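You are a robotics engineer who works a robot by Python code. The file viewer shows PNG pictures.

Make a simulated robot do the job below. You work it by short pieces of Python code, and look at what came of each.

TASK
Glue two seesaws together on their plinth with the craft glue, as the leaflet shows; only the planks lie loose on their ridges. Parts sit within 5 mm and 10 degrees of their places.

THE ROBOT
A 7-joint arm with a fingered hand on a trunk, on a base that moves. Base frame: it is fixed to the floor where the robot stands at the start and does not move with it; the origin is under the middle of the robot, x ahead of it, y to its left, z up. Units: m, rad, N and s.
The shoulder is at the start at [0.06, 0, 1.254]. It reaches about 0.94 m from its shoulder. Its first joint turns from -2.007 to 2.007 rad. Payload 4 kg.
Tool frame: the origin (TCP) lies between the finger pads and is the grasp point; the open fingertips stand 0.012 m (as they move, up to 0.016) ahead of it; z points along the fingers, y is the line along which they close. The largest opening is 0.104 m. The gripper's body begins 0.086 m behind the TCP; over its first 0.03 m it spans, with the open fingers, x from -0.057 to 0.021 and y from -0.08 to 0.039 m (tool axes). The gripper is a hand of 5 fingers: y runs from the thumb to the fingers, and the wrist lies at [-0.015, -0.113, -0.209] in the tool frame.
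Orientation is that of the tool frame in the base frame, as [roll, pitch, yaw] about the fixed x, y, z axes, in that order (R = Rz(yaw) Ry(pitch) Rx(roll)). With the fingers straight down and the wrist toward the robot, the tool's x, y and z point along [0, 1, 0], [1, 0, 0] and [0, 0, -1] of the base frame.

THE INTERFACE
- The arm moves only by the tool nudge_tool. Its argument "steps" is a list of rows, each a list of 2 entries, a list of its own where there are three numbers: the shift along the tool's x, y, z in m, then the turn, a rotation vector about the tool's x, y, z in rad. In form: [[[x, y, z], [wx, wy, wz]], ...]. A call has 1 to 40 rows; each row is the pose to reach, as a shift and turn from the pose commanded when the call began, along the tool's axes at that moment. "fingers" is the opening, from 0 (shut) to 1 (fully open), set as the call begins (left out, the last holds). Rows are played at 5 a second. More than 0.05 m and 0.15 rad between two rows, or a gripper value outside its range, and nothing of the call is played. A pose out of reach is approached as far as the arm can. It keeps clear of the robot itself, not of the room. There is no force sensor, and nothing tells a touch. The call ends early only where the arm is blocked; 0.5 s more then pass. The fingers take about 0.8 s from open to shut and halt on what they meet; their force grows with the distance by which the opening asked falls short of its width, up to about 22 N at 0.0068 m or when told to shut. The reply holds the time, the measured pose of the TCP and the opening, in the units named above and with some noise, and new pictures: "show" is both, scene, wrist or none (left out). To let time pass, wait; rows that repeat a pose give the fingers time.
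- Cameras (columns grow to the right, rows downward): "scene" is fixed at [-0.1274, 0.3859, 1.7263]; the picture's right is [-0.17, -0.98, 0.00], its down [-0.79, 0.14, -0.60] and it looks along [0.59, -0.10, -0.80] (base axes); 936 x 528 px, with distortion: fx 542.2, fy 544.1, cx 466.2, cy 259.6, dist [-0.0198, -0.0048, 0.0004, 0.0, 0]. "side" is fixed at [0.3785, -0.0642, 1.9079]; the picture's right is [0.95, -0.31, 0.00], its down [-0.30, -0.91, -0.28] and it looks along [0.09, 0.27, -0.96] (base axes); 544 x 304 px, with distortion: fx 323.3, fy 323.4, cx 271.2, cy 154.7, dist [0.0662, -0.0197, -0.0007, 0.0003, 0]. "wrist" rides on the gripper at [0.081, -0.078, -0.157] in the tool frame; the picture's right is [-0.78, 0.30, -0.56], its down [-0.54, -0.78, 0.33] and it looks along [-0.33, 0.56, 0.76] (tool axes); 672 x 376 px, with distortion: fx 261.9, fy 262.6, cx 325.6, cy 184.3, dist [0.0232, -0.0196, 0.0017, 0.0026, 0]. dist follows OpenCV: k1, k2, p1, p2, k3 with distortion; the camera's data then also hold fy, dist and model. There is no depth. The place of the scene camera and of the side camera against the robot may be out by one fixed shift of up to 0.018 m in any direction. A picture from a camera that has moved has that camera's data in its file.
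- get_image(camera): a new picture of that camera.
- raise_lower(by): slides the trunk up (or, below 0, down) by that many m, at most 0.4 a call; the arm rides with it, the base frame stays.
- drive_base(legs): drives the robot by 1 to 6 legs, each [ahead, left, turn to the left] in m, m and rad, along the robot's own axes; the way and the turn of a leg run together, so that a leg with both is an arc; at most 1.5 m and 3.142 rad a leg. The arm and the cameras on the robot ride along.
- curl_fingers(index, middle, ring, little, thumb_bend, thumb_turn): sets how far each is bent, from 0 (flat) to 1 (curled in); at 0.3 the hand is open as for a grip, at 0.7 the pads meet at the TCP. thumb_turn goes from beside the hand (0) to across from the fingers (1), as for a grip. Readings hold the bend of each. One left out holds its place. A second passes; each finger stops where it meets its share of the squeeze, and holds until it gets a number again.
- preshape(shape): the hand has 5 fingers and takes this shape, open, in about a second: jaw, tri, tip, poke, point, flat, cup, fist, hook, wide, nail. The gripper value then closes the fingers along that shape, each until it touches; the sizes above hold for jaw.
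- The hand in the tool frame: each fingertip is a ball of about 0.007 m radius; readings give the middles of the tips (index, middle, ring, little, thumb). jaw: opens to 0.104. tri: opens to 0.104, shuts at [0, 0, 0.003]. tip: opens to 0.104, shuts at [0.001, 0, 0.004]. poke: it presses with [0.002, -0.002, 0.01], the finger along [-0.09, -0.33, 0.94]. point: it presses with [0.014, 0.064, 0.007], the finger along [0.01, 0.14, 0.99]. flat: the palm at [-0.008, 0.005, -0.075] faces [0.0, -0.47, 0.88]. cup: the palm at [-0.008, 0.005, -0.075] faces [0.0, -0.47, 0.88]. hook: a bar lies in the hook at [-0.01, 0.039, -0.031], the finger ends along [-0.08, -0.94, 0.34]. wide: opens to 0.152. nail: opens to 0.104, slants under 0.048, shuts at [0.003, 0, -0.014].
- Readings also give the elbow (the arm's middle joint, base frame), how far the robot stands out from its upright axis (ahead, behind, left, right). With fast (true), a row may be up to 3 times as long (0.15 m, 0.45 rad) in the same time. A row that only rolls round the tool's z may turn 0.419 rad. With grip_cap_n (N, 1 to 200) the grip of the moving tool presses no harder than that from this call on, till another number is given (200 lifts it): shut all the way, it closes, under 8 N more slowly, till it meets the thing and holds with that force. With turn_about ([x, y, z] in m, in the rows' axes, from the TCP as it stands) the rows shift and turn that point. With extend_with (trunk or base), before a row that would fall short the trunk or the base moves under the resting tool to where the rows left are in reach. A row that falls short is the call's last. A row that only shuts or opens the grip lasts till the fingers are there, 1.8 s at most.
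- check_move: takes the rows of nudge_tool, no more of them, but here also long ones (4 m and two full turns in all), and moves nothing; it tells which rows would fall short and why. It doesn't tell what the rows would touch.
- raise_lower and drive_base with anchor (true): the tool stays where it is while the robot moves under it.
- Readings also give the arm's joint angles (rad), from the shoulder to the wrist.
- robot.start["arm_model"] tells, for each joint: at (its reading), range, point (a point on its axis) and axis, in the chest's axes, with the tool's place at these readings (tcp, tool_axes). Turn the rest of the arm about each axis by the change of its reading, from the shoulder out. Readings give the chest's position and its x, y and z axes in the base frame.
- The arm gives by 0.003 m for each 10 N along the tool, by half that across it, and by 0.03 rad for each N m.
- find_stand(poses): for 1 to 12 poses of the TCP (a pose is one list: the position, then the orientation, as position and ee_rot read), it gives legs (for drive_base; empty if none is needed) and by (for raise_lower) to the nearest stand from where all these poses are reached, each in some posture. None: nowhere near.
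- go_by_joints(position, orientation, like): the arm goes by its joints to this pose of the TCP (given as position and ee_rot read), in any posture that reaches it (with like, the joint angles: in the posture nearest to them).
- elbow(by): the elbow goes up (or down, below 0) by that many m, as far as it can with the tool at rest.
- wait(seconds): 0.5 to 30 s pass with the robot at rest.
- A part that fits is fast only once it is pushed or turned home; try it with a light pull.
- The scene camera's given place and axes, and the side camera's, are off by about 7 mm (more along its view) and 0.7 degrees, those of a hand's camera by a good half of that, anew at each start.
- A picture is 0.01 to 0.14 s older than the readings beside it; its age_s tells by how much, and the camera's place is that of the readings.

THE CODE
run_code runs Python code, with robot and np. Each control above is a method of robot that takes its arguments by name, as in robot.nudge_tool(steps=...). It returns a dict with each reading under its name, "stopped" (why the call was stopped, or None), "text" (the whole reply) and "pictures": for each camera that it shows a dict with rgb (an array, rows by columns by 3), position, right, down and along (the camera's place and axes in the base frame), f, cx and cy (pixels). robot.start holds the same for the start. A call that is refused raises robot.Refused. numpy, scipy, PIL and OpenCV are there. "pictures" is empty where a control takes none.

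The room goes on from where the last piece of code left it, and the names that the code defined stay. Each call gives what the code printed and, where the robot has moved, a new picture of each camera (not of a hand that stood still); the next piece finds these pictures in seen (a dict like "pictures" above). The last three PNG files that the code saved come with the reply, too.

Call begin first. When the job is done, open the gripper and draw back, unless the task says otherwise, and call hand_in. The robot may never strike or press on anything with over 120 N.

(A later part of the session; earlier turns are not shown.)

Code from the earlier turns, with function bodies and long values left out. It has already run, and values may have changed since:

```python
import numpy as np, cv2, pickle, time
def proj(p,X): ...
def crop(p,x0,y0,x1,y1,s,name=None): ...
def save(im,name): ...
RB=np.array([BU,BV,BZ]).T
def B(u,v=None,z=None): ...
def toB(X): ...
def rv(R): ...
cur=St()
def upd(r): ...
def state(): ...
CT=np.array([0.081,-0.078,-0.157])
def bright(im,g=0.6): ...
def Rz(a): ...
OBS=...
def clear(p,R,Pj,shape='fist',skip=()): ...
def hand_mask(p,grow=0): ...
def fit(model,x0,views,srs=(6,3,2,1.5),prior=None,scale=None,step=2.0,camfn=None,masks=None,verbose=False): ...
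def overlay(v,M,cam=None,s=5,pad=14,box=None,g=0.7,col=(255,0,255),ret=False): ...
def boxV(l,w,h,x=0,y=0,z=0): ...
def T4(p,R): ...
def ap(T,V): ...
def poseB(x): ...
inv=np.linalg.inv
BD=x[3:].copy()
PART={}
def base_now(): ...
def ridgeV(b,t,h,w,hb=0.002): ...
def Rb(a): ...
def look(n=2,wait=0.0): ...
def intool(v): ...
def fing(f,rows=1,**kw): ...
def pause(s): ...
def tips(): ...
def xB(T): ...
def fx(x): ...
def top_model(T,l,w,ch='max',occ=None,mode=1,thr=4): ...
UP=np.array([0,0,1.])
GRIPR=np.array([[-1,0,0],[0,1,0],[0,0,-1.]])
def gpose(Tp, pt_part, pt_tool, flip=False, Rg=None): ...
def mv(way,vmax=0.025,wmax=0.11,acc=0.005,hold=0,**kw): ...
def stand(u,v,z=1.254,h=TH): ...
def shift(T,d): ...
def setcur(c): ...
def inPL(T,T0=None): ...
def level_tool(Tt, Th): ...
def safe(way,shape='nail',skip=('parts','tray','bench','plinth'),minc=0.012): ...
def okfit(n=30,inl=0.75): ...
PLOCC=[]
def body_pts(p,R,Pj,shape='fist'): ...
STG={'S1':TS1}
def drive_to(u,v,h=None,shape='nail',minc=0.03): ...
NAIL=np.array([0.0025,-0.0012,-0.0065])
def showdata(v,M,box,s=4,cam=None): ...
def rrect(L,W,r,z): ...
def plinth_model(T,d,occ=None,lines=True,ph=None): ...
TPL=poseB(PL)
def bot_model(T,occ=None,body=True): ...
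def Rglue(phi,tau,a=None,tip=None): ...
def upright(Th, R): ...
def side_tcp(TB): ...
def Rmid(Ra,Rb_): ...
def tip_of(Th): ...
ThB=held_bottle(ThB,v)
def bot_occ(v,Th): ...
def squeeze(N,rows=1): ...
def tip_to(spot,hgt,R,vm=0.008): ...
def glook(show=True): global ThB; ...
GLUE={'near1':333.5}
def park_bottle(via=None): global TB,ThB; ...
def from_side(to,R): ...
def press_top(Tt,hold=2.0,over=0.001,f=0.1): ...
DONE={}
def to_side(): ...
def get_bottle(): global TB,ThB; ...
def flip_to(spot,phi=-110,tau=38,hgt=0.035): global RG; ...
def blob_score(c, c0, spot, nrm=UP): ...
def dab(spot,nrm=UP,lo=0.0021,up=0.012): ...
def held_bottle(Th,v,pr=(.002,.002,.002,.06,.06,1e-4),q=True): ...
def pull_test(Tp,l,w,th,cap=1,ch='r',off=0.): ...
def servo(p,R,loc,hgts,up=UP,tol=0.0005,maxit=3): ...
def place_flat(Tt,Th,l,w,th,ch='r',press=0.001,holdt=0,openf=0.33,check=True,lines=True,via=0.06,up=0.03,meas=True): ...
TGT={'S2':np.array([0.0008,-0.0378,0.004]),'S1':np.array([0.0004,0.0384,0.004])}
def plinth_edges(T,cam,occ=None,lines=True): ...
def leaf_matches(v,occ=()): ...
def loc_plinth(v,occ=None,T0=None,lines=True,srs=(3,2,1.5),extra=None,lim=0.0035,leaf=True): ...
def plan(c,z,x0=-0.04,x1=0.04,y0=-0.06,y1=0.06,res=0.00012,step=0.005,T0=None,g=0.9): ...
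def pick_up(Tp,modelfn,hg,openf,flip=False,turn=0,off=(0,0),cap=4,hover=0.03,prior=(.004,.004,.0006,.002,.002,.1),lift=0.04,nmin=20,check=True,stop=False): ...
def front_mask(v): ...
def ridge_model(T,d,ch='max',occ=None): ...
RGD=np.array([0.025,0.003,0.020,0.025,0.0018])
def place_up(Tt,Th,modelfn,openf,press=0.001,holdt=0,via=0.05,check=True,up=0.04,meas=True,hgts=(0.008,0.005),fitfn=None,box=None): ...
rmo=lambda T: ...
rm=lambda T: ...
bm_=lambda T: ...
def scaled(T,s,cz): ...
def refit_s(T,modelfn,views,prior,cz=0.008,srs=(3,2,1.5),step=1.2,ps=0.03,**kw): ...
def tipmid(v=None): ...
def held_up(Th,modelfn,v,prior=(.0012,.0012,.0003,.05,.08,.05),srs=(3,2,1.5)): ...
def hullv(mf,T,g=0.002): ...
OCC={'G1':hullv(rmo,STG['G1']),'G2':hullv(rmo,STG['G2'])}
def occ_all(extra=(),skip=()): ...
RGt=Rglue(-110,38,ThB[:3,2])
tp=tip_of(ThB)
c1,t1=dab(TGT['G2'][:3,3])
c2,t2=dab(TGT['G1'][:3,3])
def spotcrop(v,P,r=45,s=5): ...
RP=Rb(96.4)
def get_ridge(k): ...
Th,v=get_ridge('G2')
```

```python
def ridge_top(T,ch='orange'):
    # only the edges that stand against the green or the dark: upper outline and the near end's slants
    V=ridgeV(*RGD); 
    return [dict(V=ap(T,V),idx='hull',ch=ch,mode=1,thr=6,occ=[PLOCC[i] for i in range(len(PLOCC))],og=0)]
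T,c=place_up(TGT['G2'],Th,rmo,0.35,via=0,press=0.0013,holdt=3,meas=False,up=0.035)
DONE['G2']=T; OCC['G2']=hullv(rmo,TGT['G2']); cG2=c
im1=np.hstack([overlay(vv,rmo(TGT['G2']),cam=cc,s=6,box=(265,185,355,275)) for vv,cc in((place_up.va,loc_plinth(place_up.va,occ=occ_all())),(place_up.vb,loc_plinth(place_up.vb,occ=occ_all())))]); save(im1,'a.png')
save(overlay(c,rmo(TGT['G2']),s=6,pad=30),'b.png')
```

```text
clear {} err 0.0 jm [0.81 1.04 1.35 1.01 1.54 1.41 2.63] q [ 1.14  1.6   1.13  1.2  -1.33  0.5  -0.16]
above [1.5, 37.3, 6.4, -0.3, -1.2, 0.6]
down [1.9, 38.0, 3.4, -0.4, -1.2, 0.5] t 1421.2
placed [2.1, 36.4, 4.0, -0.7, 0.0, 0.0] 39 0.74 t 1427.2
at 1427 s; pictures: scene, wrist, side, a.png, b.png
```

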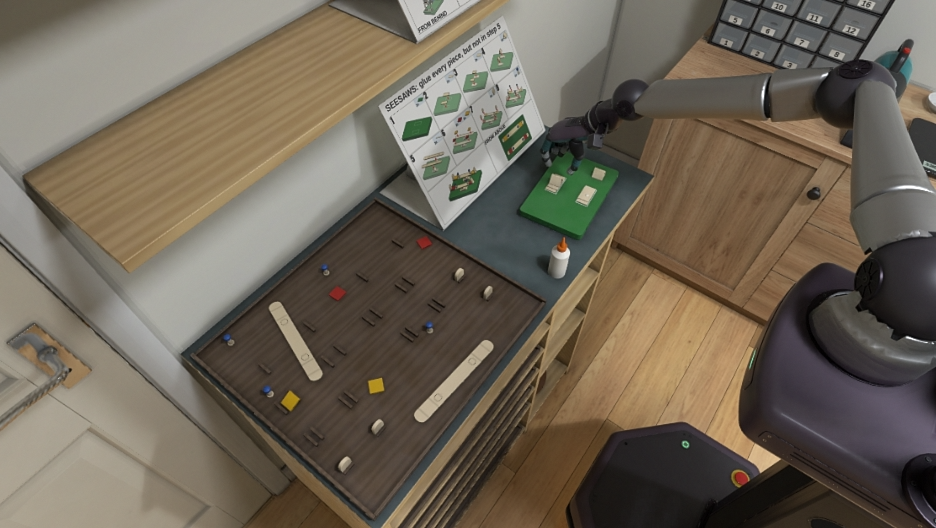

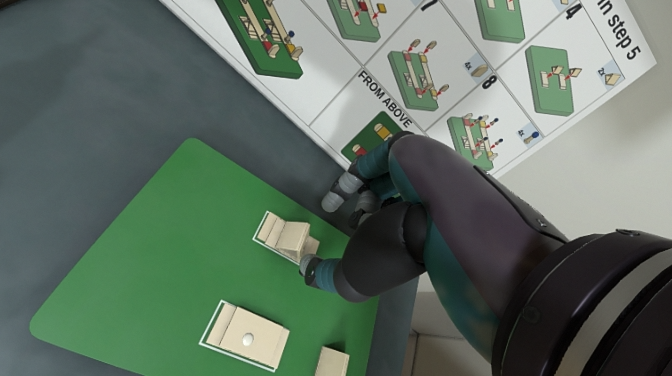

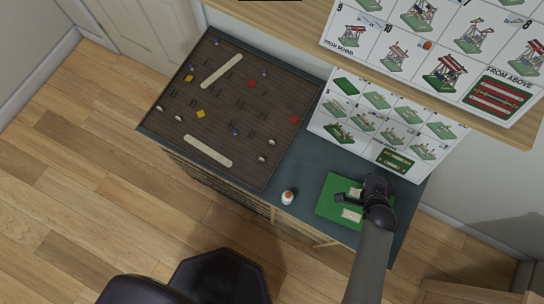

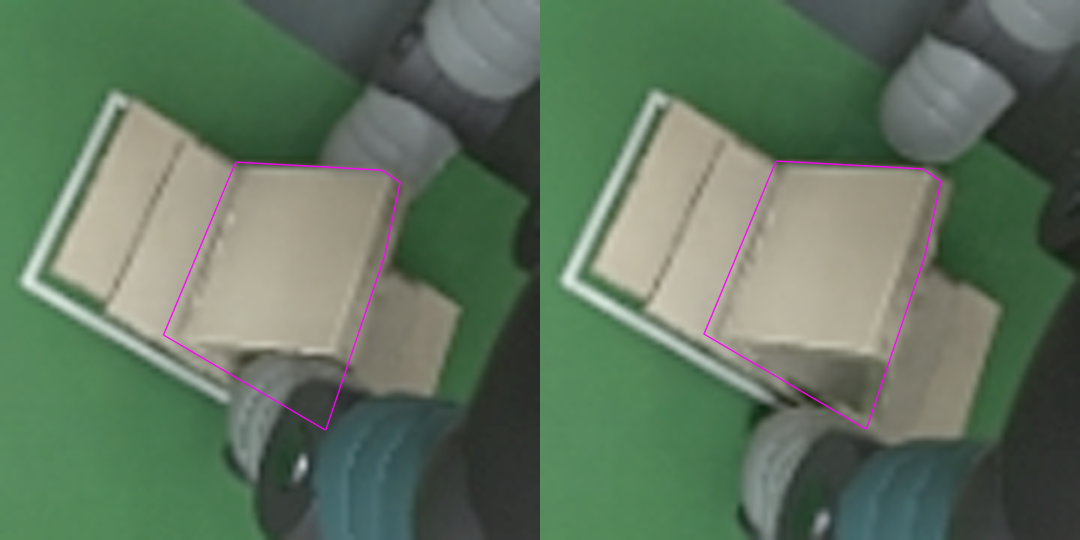

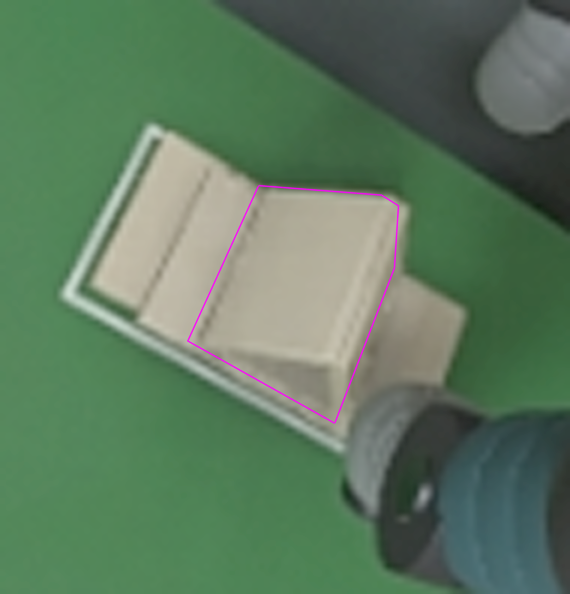

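```python
def servo(p,R,loc,hgts,up=UP,tol=0.0005,maxit=4):
    def err():
        e=cur.p-p; h=e@up; e=e-up*h; servo.log.append(np.round(np.r_[(TPL[:3,:3].T@e)[:2],h]*1000,1).tolist()); return e,h
    servo.log=[]
    for h in hgts:
        mv([(p+up*h,R,0.008)]); c=loc(look()); e,hh=err()
    for k in range(maxit):
        if np.linalg.norm(e)<tol: break
        mv([(p+up*(min(hh,hgts[-1]+0.001)-0.0003)+0.2*e,R,0.004)]); c=loc(look()); e,hh=err()
    print('servo',servo.log)
    return c
mv([(cur.p+UP*0.012,None)])
Th,v=get_ridge('G1')
T,c=place_up(TGT['G1'],Th,rmo,0.35,via=0,press=0.0013,holdt=3,meas=False,up=0.035,hgts=(0.012,0.007))
DONE['G1']=T; OCC['G1']=hullv(rmo,TGT['G1']); cG1=c
im1=np.hstack([overlay(vv,rmo(TGT['G1']),cam=cc,s=6,box=(265,185,355,275)) for vv,cc in((place_up.va,loc_plinth(place_up.va,occ=occ_all())),(place_up.vb,loc_plinth(place_up.vb,occ=occ_all())))]); save(im1,'a.png')
save(overlay(c,rmo(TGT['G1'])+rmo(TGT['G2']),s=6,pad=30),'b.png')
```

```text
clear {} err 0.0001 jm [0.58 1.08 1.34 1.19 1.58 1.37 2.57] q [ 1.36  1.63  1.2   1.23 -1.23  0.59 -0.43]
hover [0.558, 0.4802, 0.8417, 6.6, -0.0, -0.1] 79 0.13 0.0375
low [ -0.2   0.  -12.7]
at [-0.   0.5  0.1]
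w 0.0204 0.0203 [[0.5, 18.4, 4.8], [-0.7, -16.7, 3.2]]
held [ 0.6  0.3 16.9] [-0.1 -0.1  0.2] 74 0.09 1.0 s 0.009 mid [-0.1  0.8  4. ]
held [ 0.5  0.1 16.9] [-1.   0.4  0.2] 75 0.06 1.0 s 0.016 mid [-0.1  0.8  4. ]
clear {} err 0.0001 jm [0.61 1.12 1.43 1.19 1.49 1.49 2.68] q [ 1.31  1.49  1.01  1.46 -1.37  0.38 -0.05]
servo [[-1.6, 0.7, 12.6], [0.4, 0.2, 6.3]]
above [1.4, -37.2, 10.3, 0.2, -1.0, 0.6]
down [2.3, -36.6, 3.6, 0.2, -1.0, 0.6] t 1440.8
placed [3.4, -39.0, 4.0, 0.2, 0.0, -0.0] 26 0.96 t 1446.7
at 1447 s; pictures: scene, wrist, side, a.png, b.png
```

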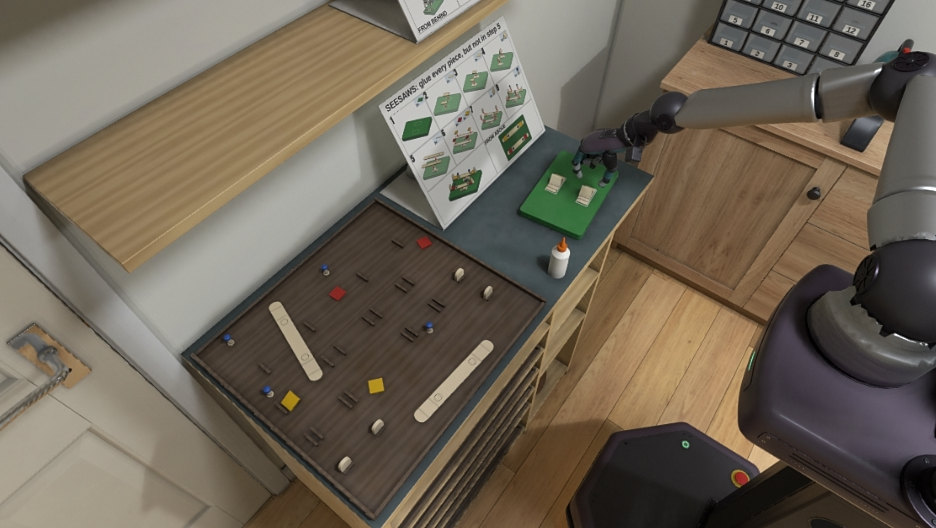

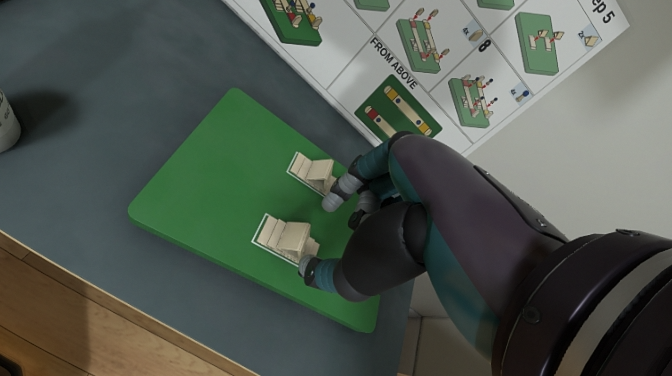

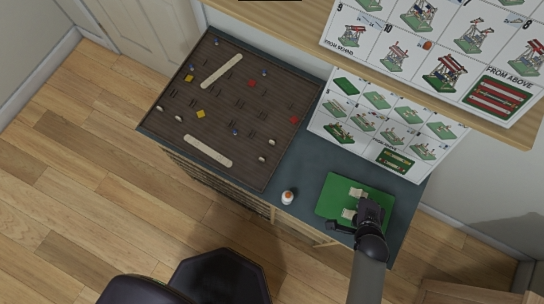

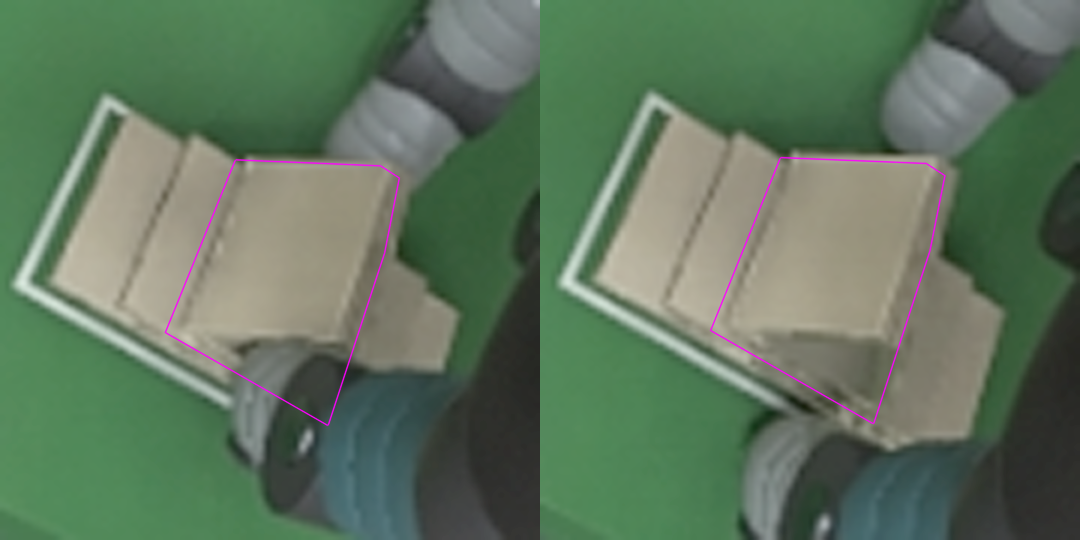

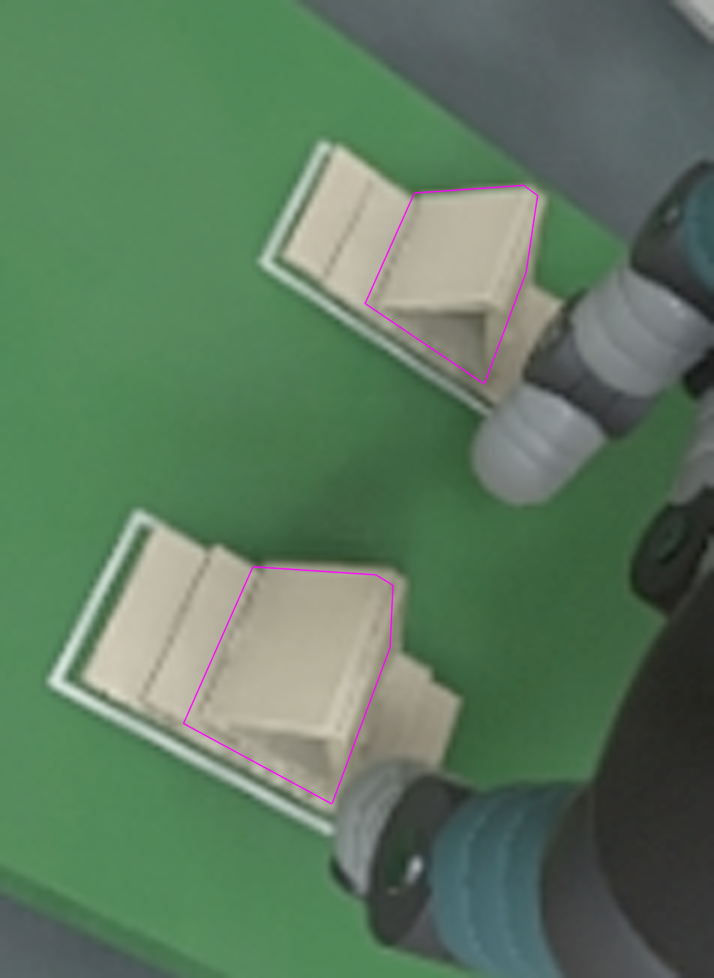

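```python
DONE['G1']=shift(TPL,[0.0027,-0.0364,0.004]); DONE['G2']=shift(TPL,[0.0019,0.0378,0.004])
for k in('G1','G2'): OCC[k]=hullv(rmo,DONE[k])
mv([(cur.p+UP*0.015,None)])
upd(robot.preshape(shape='nail'))
def press_top(Tt,hold=2.0,over=0.001,f=0.1,up=0.035,flip=False):
    p,R=gpose(Tt,[0,0,0],NAIL,flip); n=Tt[:3,2]
    mv([(p+n*0.02,R),(p+n*0.008,R,0.01)],fingers=f); v=look(); c=loc_plinth(v,occ=occ_all()); setcur(c)
    mv([(p+n*0.004,R,0.004)]); c=loc_plinth(look(),occ=occ_all()); setcur(c)
    mv([(p-n*over,R,0.004)]); pause(hold); v=look(); c=loc_plinth(v,occ=occ_all()); print('pressed at',np.round(ap(inv(Tt)@c['T'],[NAIL])[0]*1000,1),cur.t); mv([(cur.p+n*up,None,0.01)]); return c
ca=press_top(shift(DONE['G1'],[0,0,0.02]),over=0.0012,up=0.02)
cb=press_top(shift(DONE['G2'],[0,0,0.02]),over=0.0012,up=0.03)
save(np.hstack([overlay(cc,rmo(DONE[k]),s=6,box=(270,180,370,290)) for cc,k in((ca,'G1'),(cb,'G2'))]),'a.png')
```

```text
pressed at [0.4 0.2 0.1] 1454.2
pressed at [-0.6 -0.4  0.4] 1460.8
at 1462 s; pictures: scene, wrist, side, a.png
```

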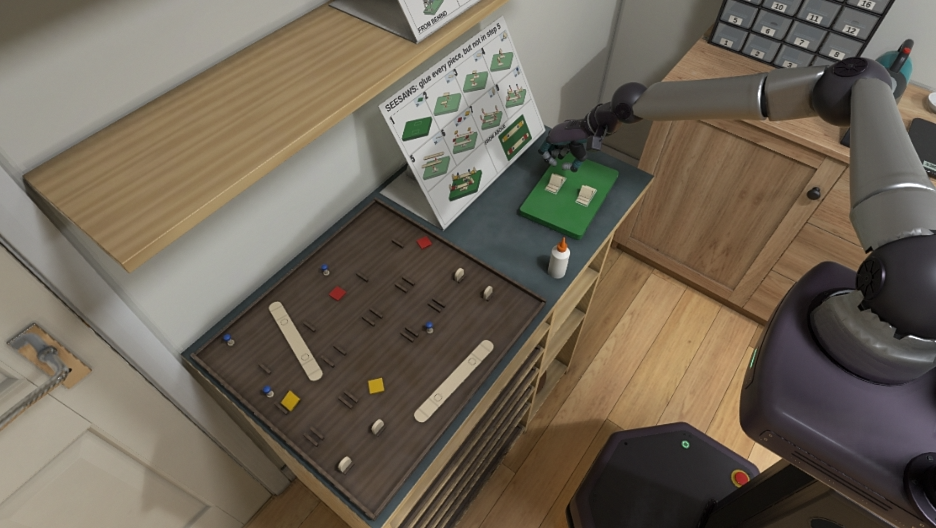

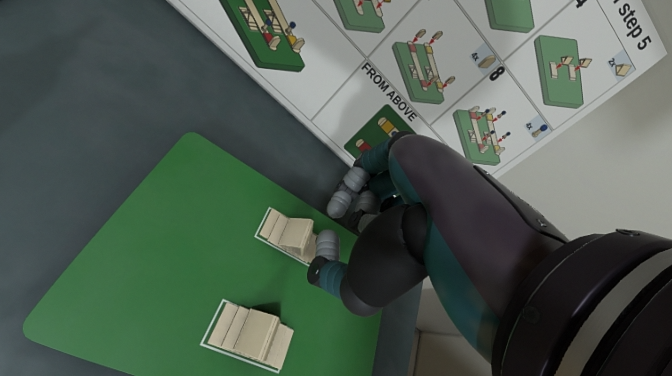

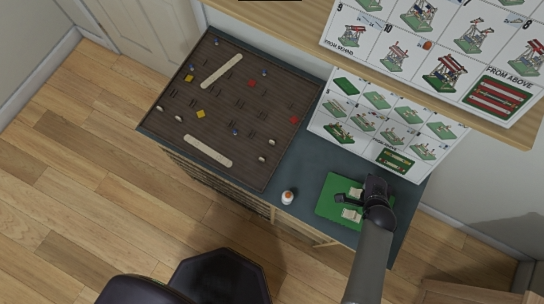

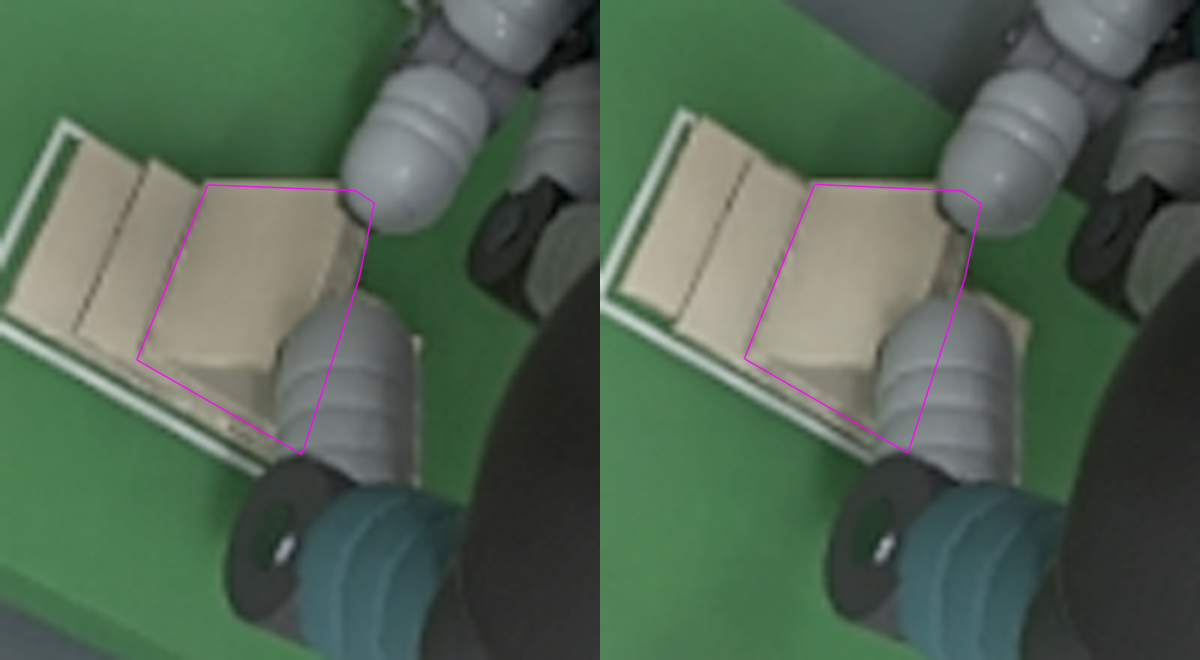

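```python
fing(0.34); print(np.round(np.array(cur.r['fingertips'])*1000,1),cur.w)
print(OBS['bottle'],OBS.keys())
RV=[]
for P,R in ((ap(TPL,[[0.05,0.04,0.06]])[0],Rb(96.4)),(ap(TPL,[[0.06,-0.005,0.05]])[0],Rb(120)),(ap(TPL,[[0.04,0.06,0.06]])[0],Rb(150))):
    way=[(P,R)]; safe(way); mv(way); v=look(3); RV.append(loc_plinth(v,occ=occ_all()))
save(np.hstack([cv2.resize(overlay(c,rmo(DONE['G1'])+rmo(DONE['G2']),s=4,pad=25),(600,800)) for c in RV]),'a.png')
```

```text
[[  1.9  25.1 -13.8]
 [ -8.9  -3.9 -46.3]
 [-25.   -7.8 -54.6]
 [-36.   -7.7 -61.8]
 [  1.  -26.  -14.2]] 0.0362
((0.275, 0.423, 0.875), (0.018, 0.018, 0.057), None) dict_keys(['bench', 'tray', 'plinth', 'leaflet', 'leafback', 'shelf', 'upleaf', 'wall', 'side', 'bottle', 'parts'])
clear {} err 0.0 jm [0.81 1.1  1.39 1.03 1.64 1.42 2.64] q [ 1.14  1.6   1.18  1.07 -1.18  0.59 -0.36]
clear {} err 0.0001 jm [0.73 0.98 1.19 0.92 1.75 1.1  1.97] q [ 1.22  1.73  1.38  0.96 -1.03  0.91 -1.03]
clear {} err 0.0807 jm [0.82 0.95 1.04 0.   1.89 0.48 1.17] q [ 0.58  1.76  1.53  0.03 -0.87  1.53 -1.83]
Traceback (most recent call last):
  File "code105", line 5, in <module>
    way=[(P,R)]; safe(way); mv(way); v=look(3); RV.append(loc_plinth(v,occ=occ_all()))
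                 ~~~~^^^^^
AssertionError: would fall short: row 2 (row 2: joint 4 at its end (1 is at the shoulder); short by 0.005 m and 0.035 rad; the last pose is in reach with the trunk moved by -0.05 m; with extend_with the robot looks for a place from which the rows are in reach)
fingertips at the last pose, as now bent (base frame): [[0.76, 0.044, 0.915], [0.778, 0.018, 0.948], [0.794, 0.019, 0.956], [0.805, 0.02, 0.963], [0.772, -0.005, 0.916]]
at 1467 s; pictures: scene, wrist, side
```

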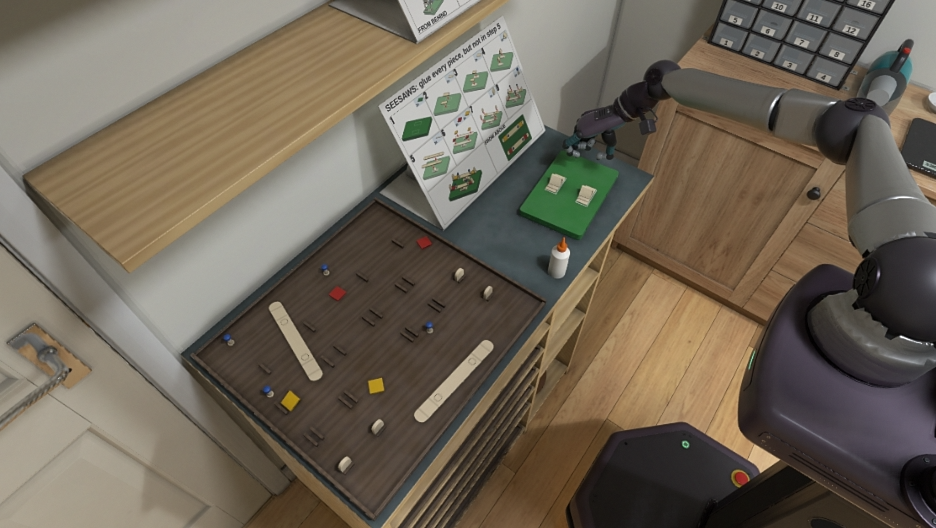

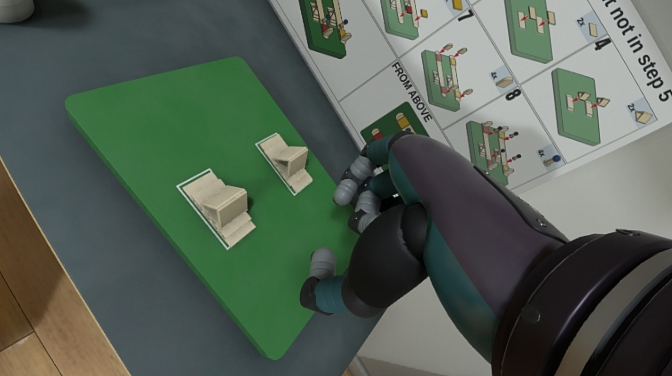

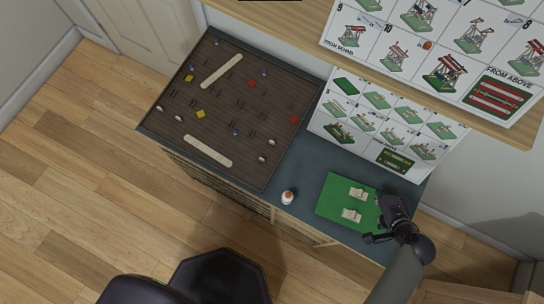

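```python
def ridge_fit_model(T):
    V=ridgeV(*RGD); Vw=ap(T,V)
    # silhouette edges against the green (far slants, top), and the near end's slants
    return [dict(V=Vw,idx='hull',ch='green',mode=-1,thr=8,keep=lambda i,j:max(V[i,2],V[j,2])>0.01),
            dict(V=Vw,idx=[(2,3),(4,5)],ch='lum',mode=0,thr=5,w=0.5)]
views=RV+[cG1,cG2]
for k in('G1','G2'):
    vs=views if k=='G2' else RV+[cG1]
    T=refit_s(DONE[k],ridge_fit_model,vs,[.003,.003,.0004,.003,.003,.05],srs=(2,1.5,1.2),ps=0.015); print(k,inPL(T),fit.n,fit.med,fit.inl,refit_s.s)
    globals()['T_'+k]=T
save(np.hstack([cv2.resize(overlay(c,rmo(T_G1)+rmo(T_G2),s=6,pad=25),(900,900)) for c in RV]),'a.png')
```

```text
G1 [2.4, -36.4, 4.2, 0.6, -0.0, 0.0] 84 0.12200872386596143 0.9761904761904762 0.0252930272105394
G2 [1.9, 38.4, 4.0, 2.0, 0.1, 0.0] 142 0.08309852245816902 1.0 0.015963436577465934
at 1467 s; pictures: a.png
```

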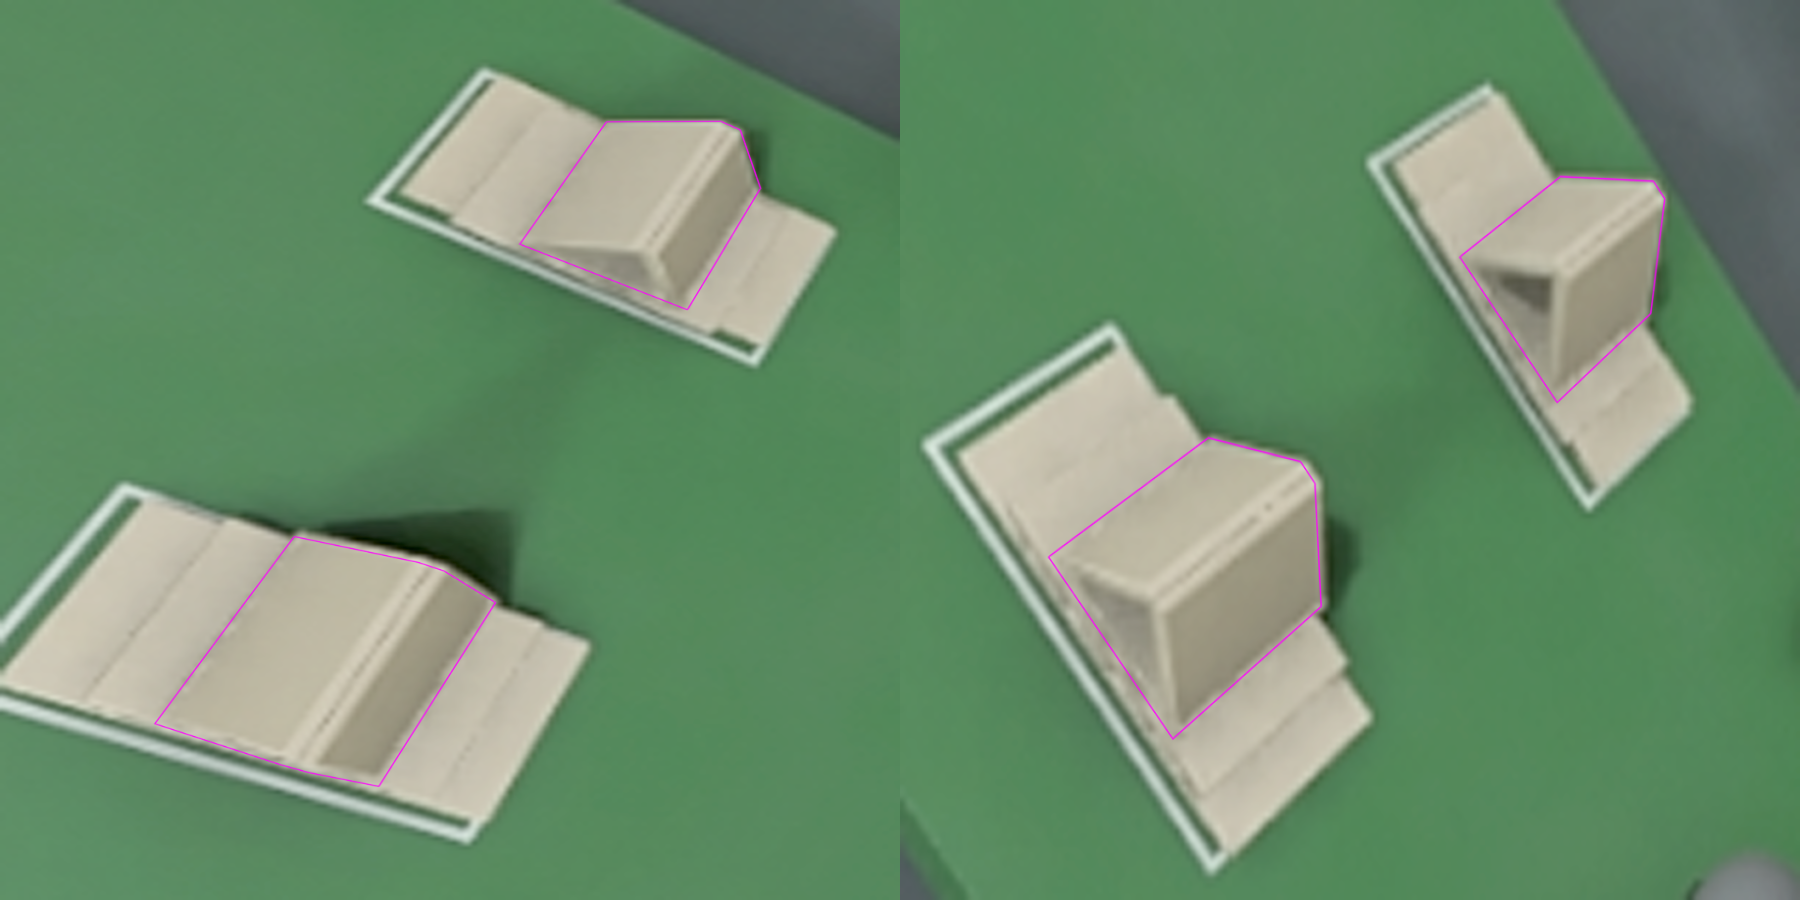

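```python
DONE['G1']=shift(TPL,[0.0024,-0.0364,0.004])@T4([0,0,0],Rz(0.5)); DONE['G2']=shift(TPL,[0.0019,0.0383,0.004])@T4([0,0,0],Rz(1.2))
for k in('G1','G2'): OCC[k]=hullv(rmo,DONE[k])
print(OBS['parts'],{k:np.round(v,4).tolist() for k,v in PART.items() if k[0] in 'RYPBH'})
way=[(B(0.42,0.53,0.98),Rb(96)),(B(0.27,0.58,0.99),Rb(80))]; safe(way); mv(way)
drive_to(0.12,0.05); print(base_now()); state()
```

```text
((-0.055, 0.628, 0.84), (0.245, 0.225, 0.018), None) {'R1': [-0.0393, 0.743, 0.8292, 0.0363, 0.0, 0.0001, 0.0247, 0.0248, 0.0006], 'R2': [0.166, 0.6875, 0.8292, -0.3954, -0.0, 0.0, 0.0243, 0.0247, 0.0012], 'Y1': [-0.1386, 0.5468, 0.8284, 0.8949, 0.0, -0.0003, 0.025, 0.0251, 0.0008], 'Y2': [-0.2452, 0.6466, 0.8317, -0.0691, 0.015, -0.4571, 0.0248, 0.0243, 0.0037], 'P1': [-0.0435, 0.4408, 0.8299, -0.0718, -0.0126, -0.0019], 'P2': [-0.1625, 0.7335, 0.8298, 1.2693, 0.011, 0.0013], 'B1': [-0.1936, 0.4914, 0.825, 1.5668], 'B2': [-0.2717, 0.4918, 0.825, 1.5666], 'H1': [0.0072, 0.5422, 0.825, 0.0], 'H2': [-0.0167, 0.7991, 0.825, 0.0], 'H3': [-0.2639, 0.688, 0.825, 0.0], 'H4': [-0.2406, 0.8276, 0.825, 0.0], 'B3': [0.1387, 0.4997, 0.825, 1.565], 'B4': [0.139, 0.5714, 0.825, 1.5561]}
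clear {} err 0.0 jm [0.7  1.04 1.25 1.05 1.2  1.2  1.72] q [ 0.61  1.03  0.72  1.56 -1.67  0.46  1.28]
Traceback (most recent call last):
  File "code107", line 5, in <module>
    drive_to(0.12,0.05); print(base_now()); state()
    ~~~~~~~~^^^^^^^^^^^
  File "code49", line 6, in drive_to
    assert w[1]>minc,w; assert v<=0.07
           ^^^^^^^^^
AssertionError: ('leafback', 0.021193778590592065)
at 1472 s; pictures: scene, wrist, side
```

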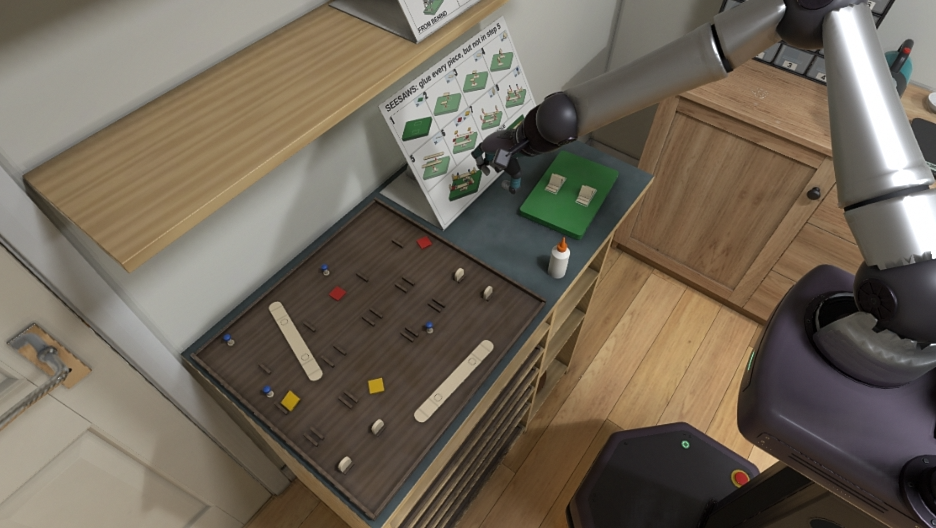

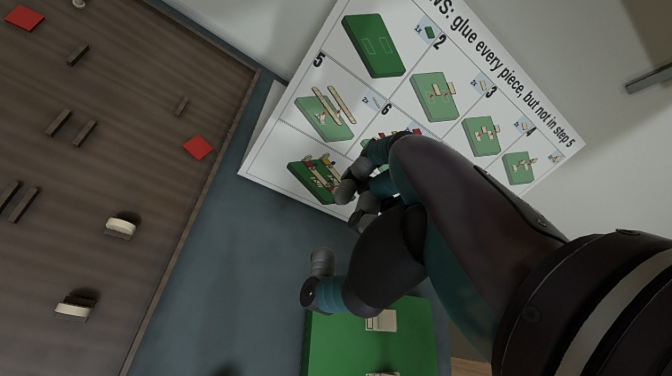

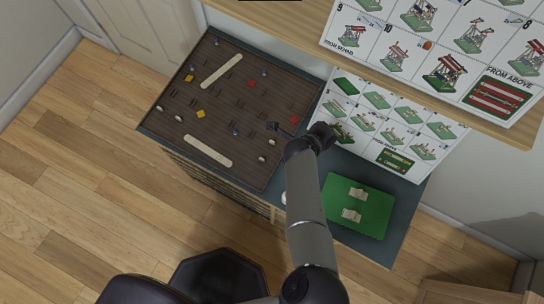

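```python
def seatm(ch): return lambda T:top_model(T,0.025,0.025,ch=ch)
def seat_hull(ch,mode=1): return lambda T:[dict(V=ap(T,boxV(0.025,0.025,-0.004)),idx='hull',ch=ch,mode=mode,thr=4)]
TR2=poseB([0.166,0.6875,0.829,-0.3954])
p,R=gpose(TR2,[0,0,-0.004],NAIL)
way=[(B(0.17,0.62,0.97),R),(p+UP*0.06,R)]; safe(way); mv(way); v=look(3)
T=refit_s(TR2,seat_hull('red'),[v],[.005,.005,.0003,.003,.003,.1],cz=-0.002,srs=(5,3,2,1.5)); print(fx(xB(T)),fit.n,fit.med,refit_s.s); TR2=T
I=T4(B(0,0,0),RB)
save(plan(v,0.837,0.11,0.25,0.63,0.77,res=0.00016,step=0.01,T0=I,g=0.6),'a.png'); save(overlay(v,seat_hull('red')(T),s=7,pad=40),'b.png')
```

```text
clear {'leaflet': 0.02, 'leafback': 0.05} err 0.0 jm [1.36 1.21 1.75 0.89 1.11 1.21 1.44] q [ 0.23  1.49  0.77  0.92 -1.72  0.73  1.39]
[0.1676, 0.6893, 0.829, -22.6, 0.0, 0.0] 85 0.19837603518721467 -0.019759109821088704
at 1475 s; pictures: scene, wrist, side, a.png, b.png
```

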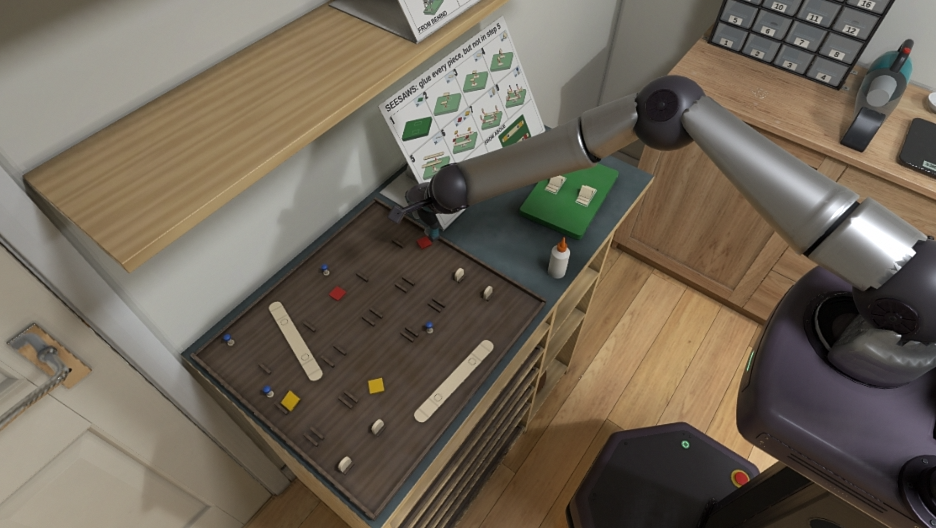

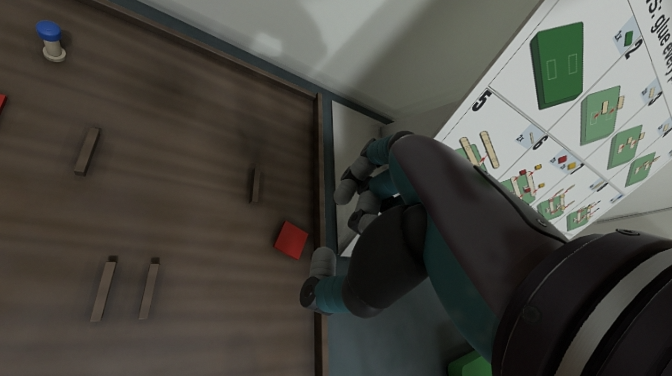

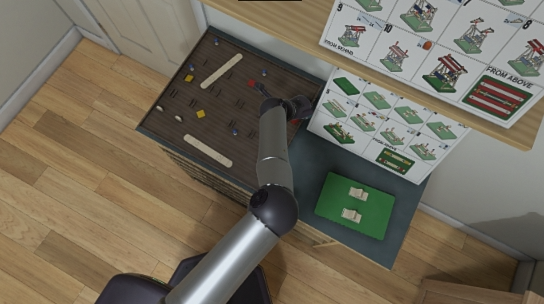

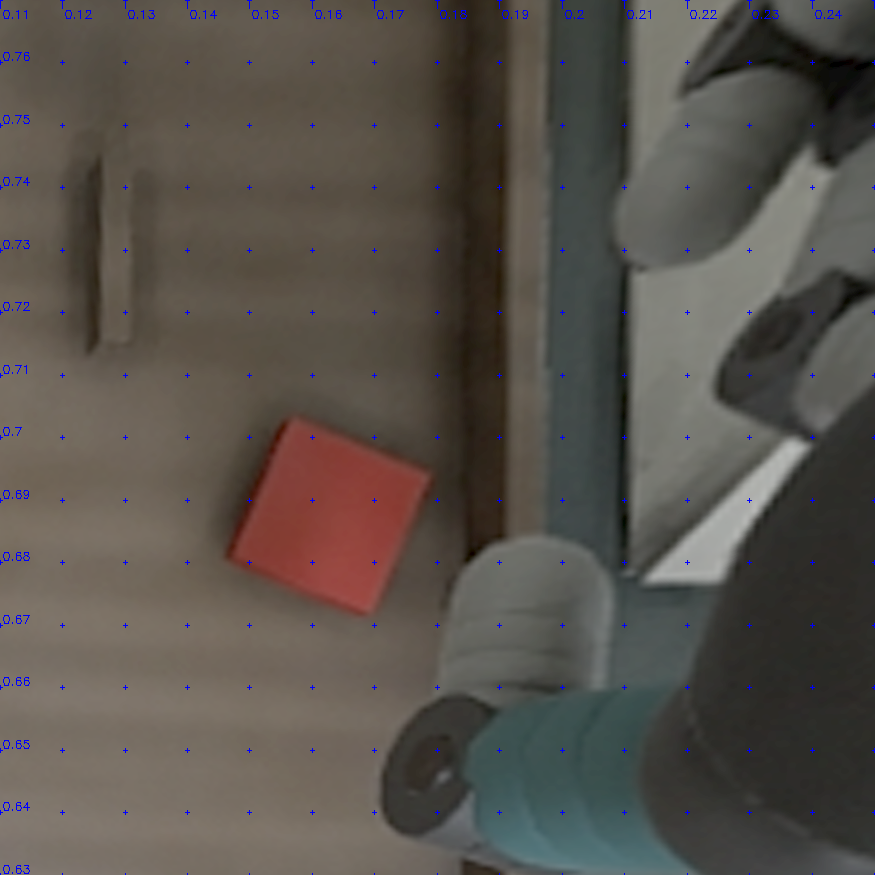

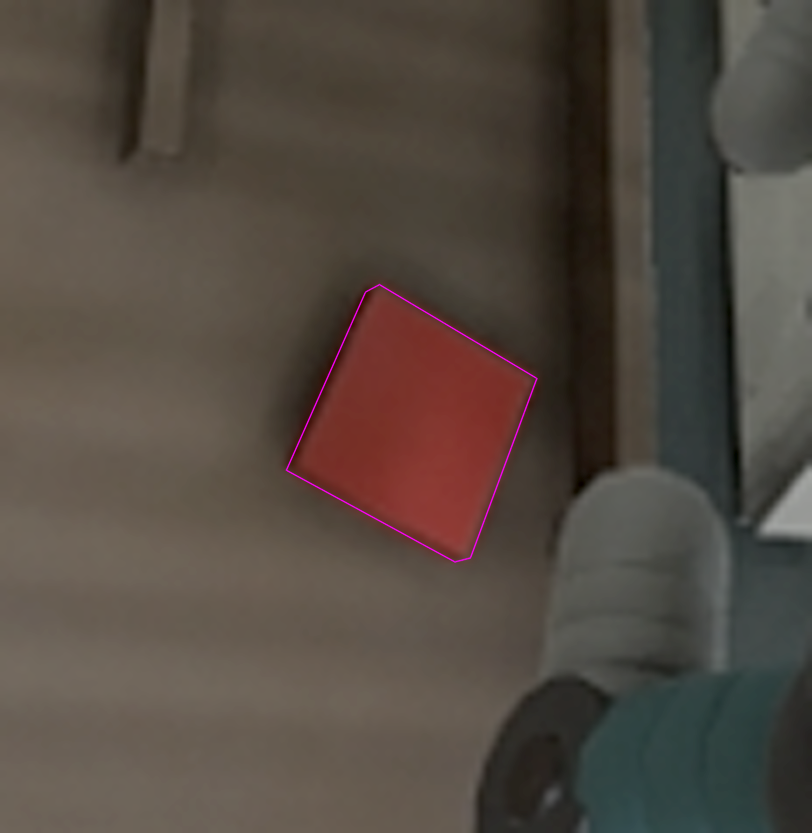

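```python
_bp=body_pts
def body_pts(p,R,Pj,shape='fist'):
    if shape not in('pn','pt'): return _bp(p,R,Pj,shape)
    S_=_bp(p,R,Pj,'none')
    H=[(-0.011,0.017,-0.036,.009),(-0.011,-0.001,-0.032,.009),(-0.028,0.017,-0.04,.009),(-0.028,-0.002,-0.04,.009),(-0.045,0.02,-0.046,.01),(-0.045,0.025,-0.07,.014),(0.005,0.03,-0.065,.014),(0,-0.036,-0.06,.018)]
    if shape=='pn': H+=[(0.002,0.025,-0.014,.0075),(0.004,0.04,-0.026,.009),(0.005,0.042,-0.045,.01),(0.001,-0.026,-0.014,.0075),(0,-0.046,-0.024,.011),(0,-0.043,-0.04,.013)]
    else: H+=[(0.001,0.025,0.004,.0075),(0.003,0.033,-0.012,.009),(0.005,0.036,-0.035,.01),(0.0,-0.026,0.003,.0085),(0,-0.036,-0.014,.011),(0,-0.036,-0.035,.013)]
    H=np.array(H); return np.vstack([S_,np.c_[toB(p+H[:,:3]@R.T),H[:,3]]])
OBS['rimR']=((0.1945,0.628,0.831),(0.0035,0.232,0.006),None)
def pick_seat(Tp,ch,flip=False,turn=0,openf=0.33,cap=4,deep=0.0015,lift=0.03,hover=True,tilt=0.003,check=True):
    mf=seat_hull(ch); Rg=Rz(turn)@GRIPR; pose=lambda T:gpose(T,[0,0,-0.004],NAIL,flip,Rg)
    p,R=pose(Tp); a=-R[:,2]
    way=([(p+UP*0.06,R)] if hover else [])+[(p+UP*0.025,R,0.012)]
    if check: safe(way,'pn',skip=('parts','tray','bench','plinth','rimR'),minc=0.006)
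    mv(way,fingers=openf); v=look()
    Tp=refit_s(Tp,mf,[v],[.005,.005,.0003,tilt,tilt,.1],cz=-0.002,srs=(5,3,2,1.5)); okfit(); print('hover',fx(xB(Tp)),fit.n,round(fit.med,2)); p,R=pose(Tp)
    mv([(p+a*0.015,R,0.008),(p+a*0.007,R,0.006)]); v=look()
    Tp=refit_s(Tp,mf,[v],[.002,.002,.0003,.003,.003,.02],cz=-0.002); okfit(25); p,R=pose(Tp); print('low',np.round((v['T'][:3,3]-p)@R*1000,1),cur.w)
    mv([(p-a*deep,R,0.004)],hold=1); pick_seat.va=look(); print('down',np.round((cur.p-p)@R*1000,1),tips())
    fing(0,grip_cap_n=cap); w0=cur.w; pick_seat.vb=look()
    mv([(cur.p+a*0.008,None,0.005),(cur.p+a*0.008+UP*(lift-0.008),None,0.008)]); v=look(); print('w',w0,cur.w,tips())
    Th=inv(T4(p,R))@Tp
    if turn: Th=Th@T4([0,0,0],Rz(turn))
    if flip: Th=Th@T4([0,0,0],Rz(180))
    return held_seat(Th,ch,v),v
def held_seat(Th,ch,v,prior=(.002,.0012,.0004,.04,.12,.08)):
    Th=refit_s(Th,seat_hull(ch),[intool(v)],prior,cz=-0.002,masks=[hand_mask(v)])
    print('held',np.round(Th[:3,3]*1000,1),np.round(np.degrees(rv((GRIPR.T@Th[:3,:3]))),1),fit.n,round(fit.med,2),round(fit.inl,2),'s %.3f'%refit_s.s,'mid',np.round(tipmid(v)*1000,1)); return Th
p,R=gpose(TR2,[0,0,-0.004],NAIL); print(clear(p,R,None,'pn'))
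Th,v=pick_seat(TR2,'red',hover=False)
box=(270,170,380,290)
save(np.hstack([overlay(vv,seat_hull('red')(Th),cam=intool(vv),s=5,box=box) for vv in(pick_seat.va,pick_seat.vb,v)]),'a.png')
```

```text
{'bench': 0.003975247615414186, 'tray': -0.012024752384585818, 'plinth': 0.1713013900186017, 'leaflet': -3.396116400238014e-05, 'leafback': 0.06154134281777108, 'shelf': 0.244861658028775, 'upleaf': 0.27914291401261015, 'wall': 0.14990268485699307, 'side': 0.7702618147636735, 'bottle': 0.17402063412527924, 'parts': -0.026540581290373594, 'rimR': 0.002703347944754266}
clear {'leaflet': 0.012, 'leafback': 0.062} err 0.0002 jm [1.73 1.15 1.81 0.83 1.12 1.29 1.6 ] q [ 0.21  1.56  0.74  0.86 -1.74  0.69  1.4 ]
hover [0.1669, 0.6877, 0.829, -22.5, 0.1, 0.1] 77 0.15
low [-0.9 -0.2 -6.2] 0.0352
down [ 0.7 -0.   1.1] [[1.8, 23.5, -13.5], [0.4, -24.9, -15.1]]
w 0.0221 0.0207 [[2.8, 16.9, -14.1], [1.7, -18.7, -14.6]]
held [  3.4  -1.4 -10.5] [-0.4 -4.5 -0.2] 74 0.09 0.99 s -0.014 mid [  2.2  -0.9 -14.4]
at 1481 s; pictures: scene, wrist, side, a.png
```

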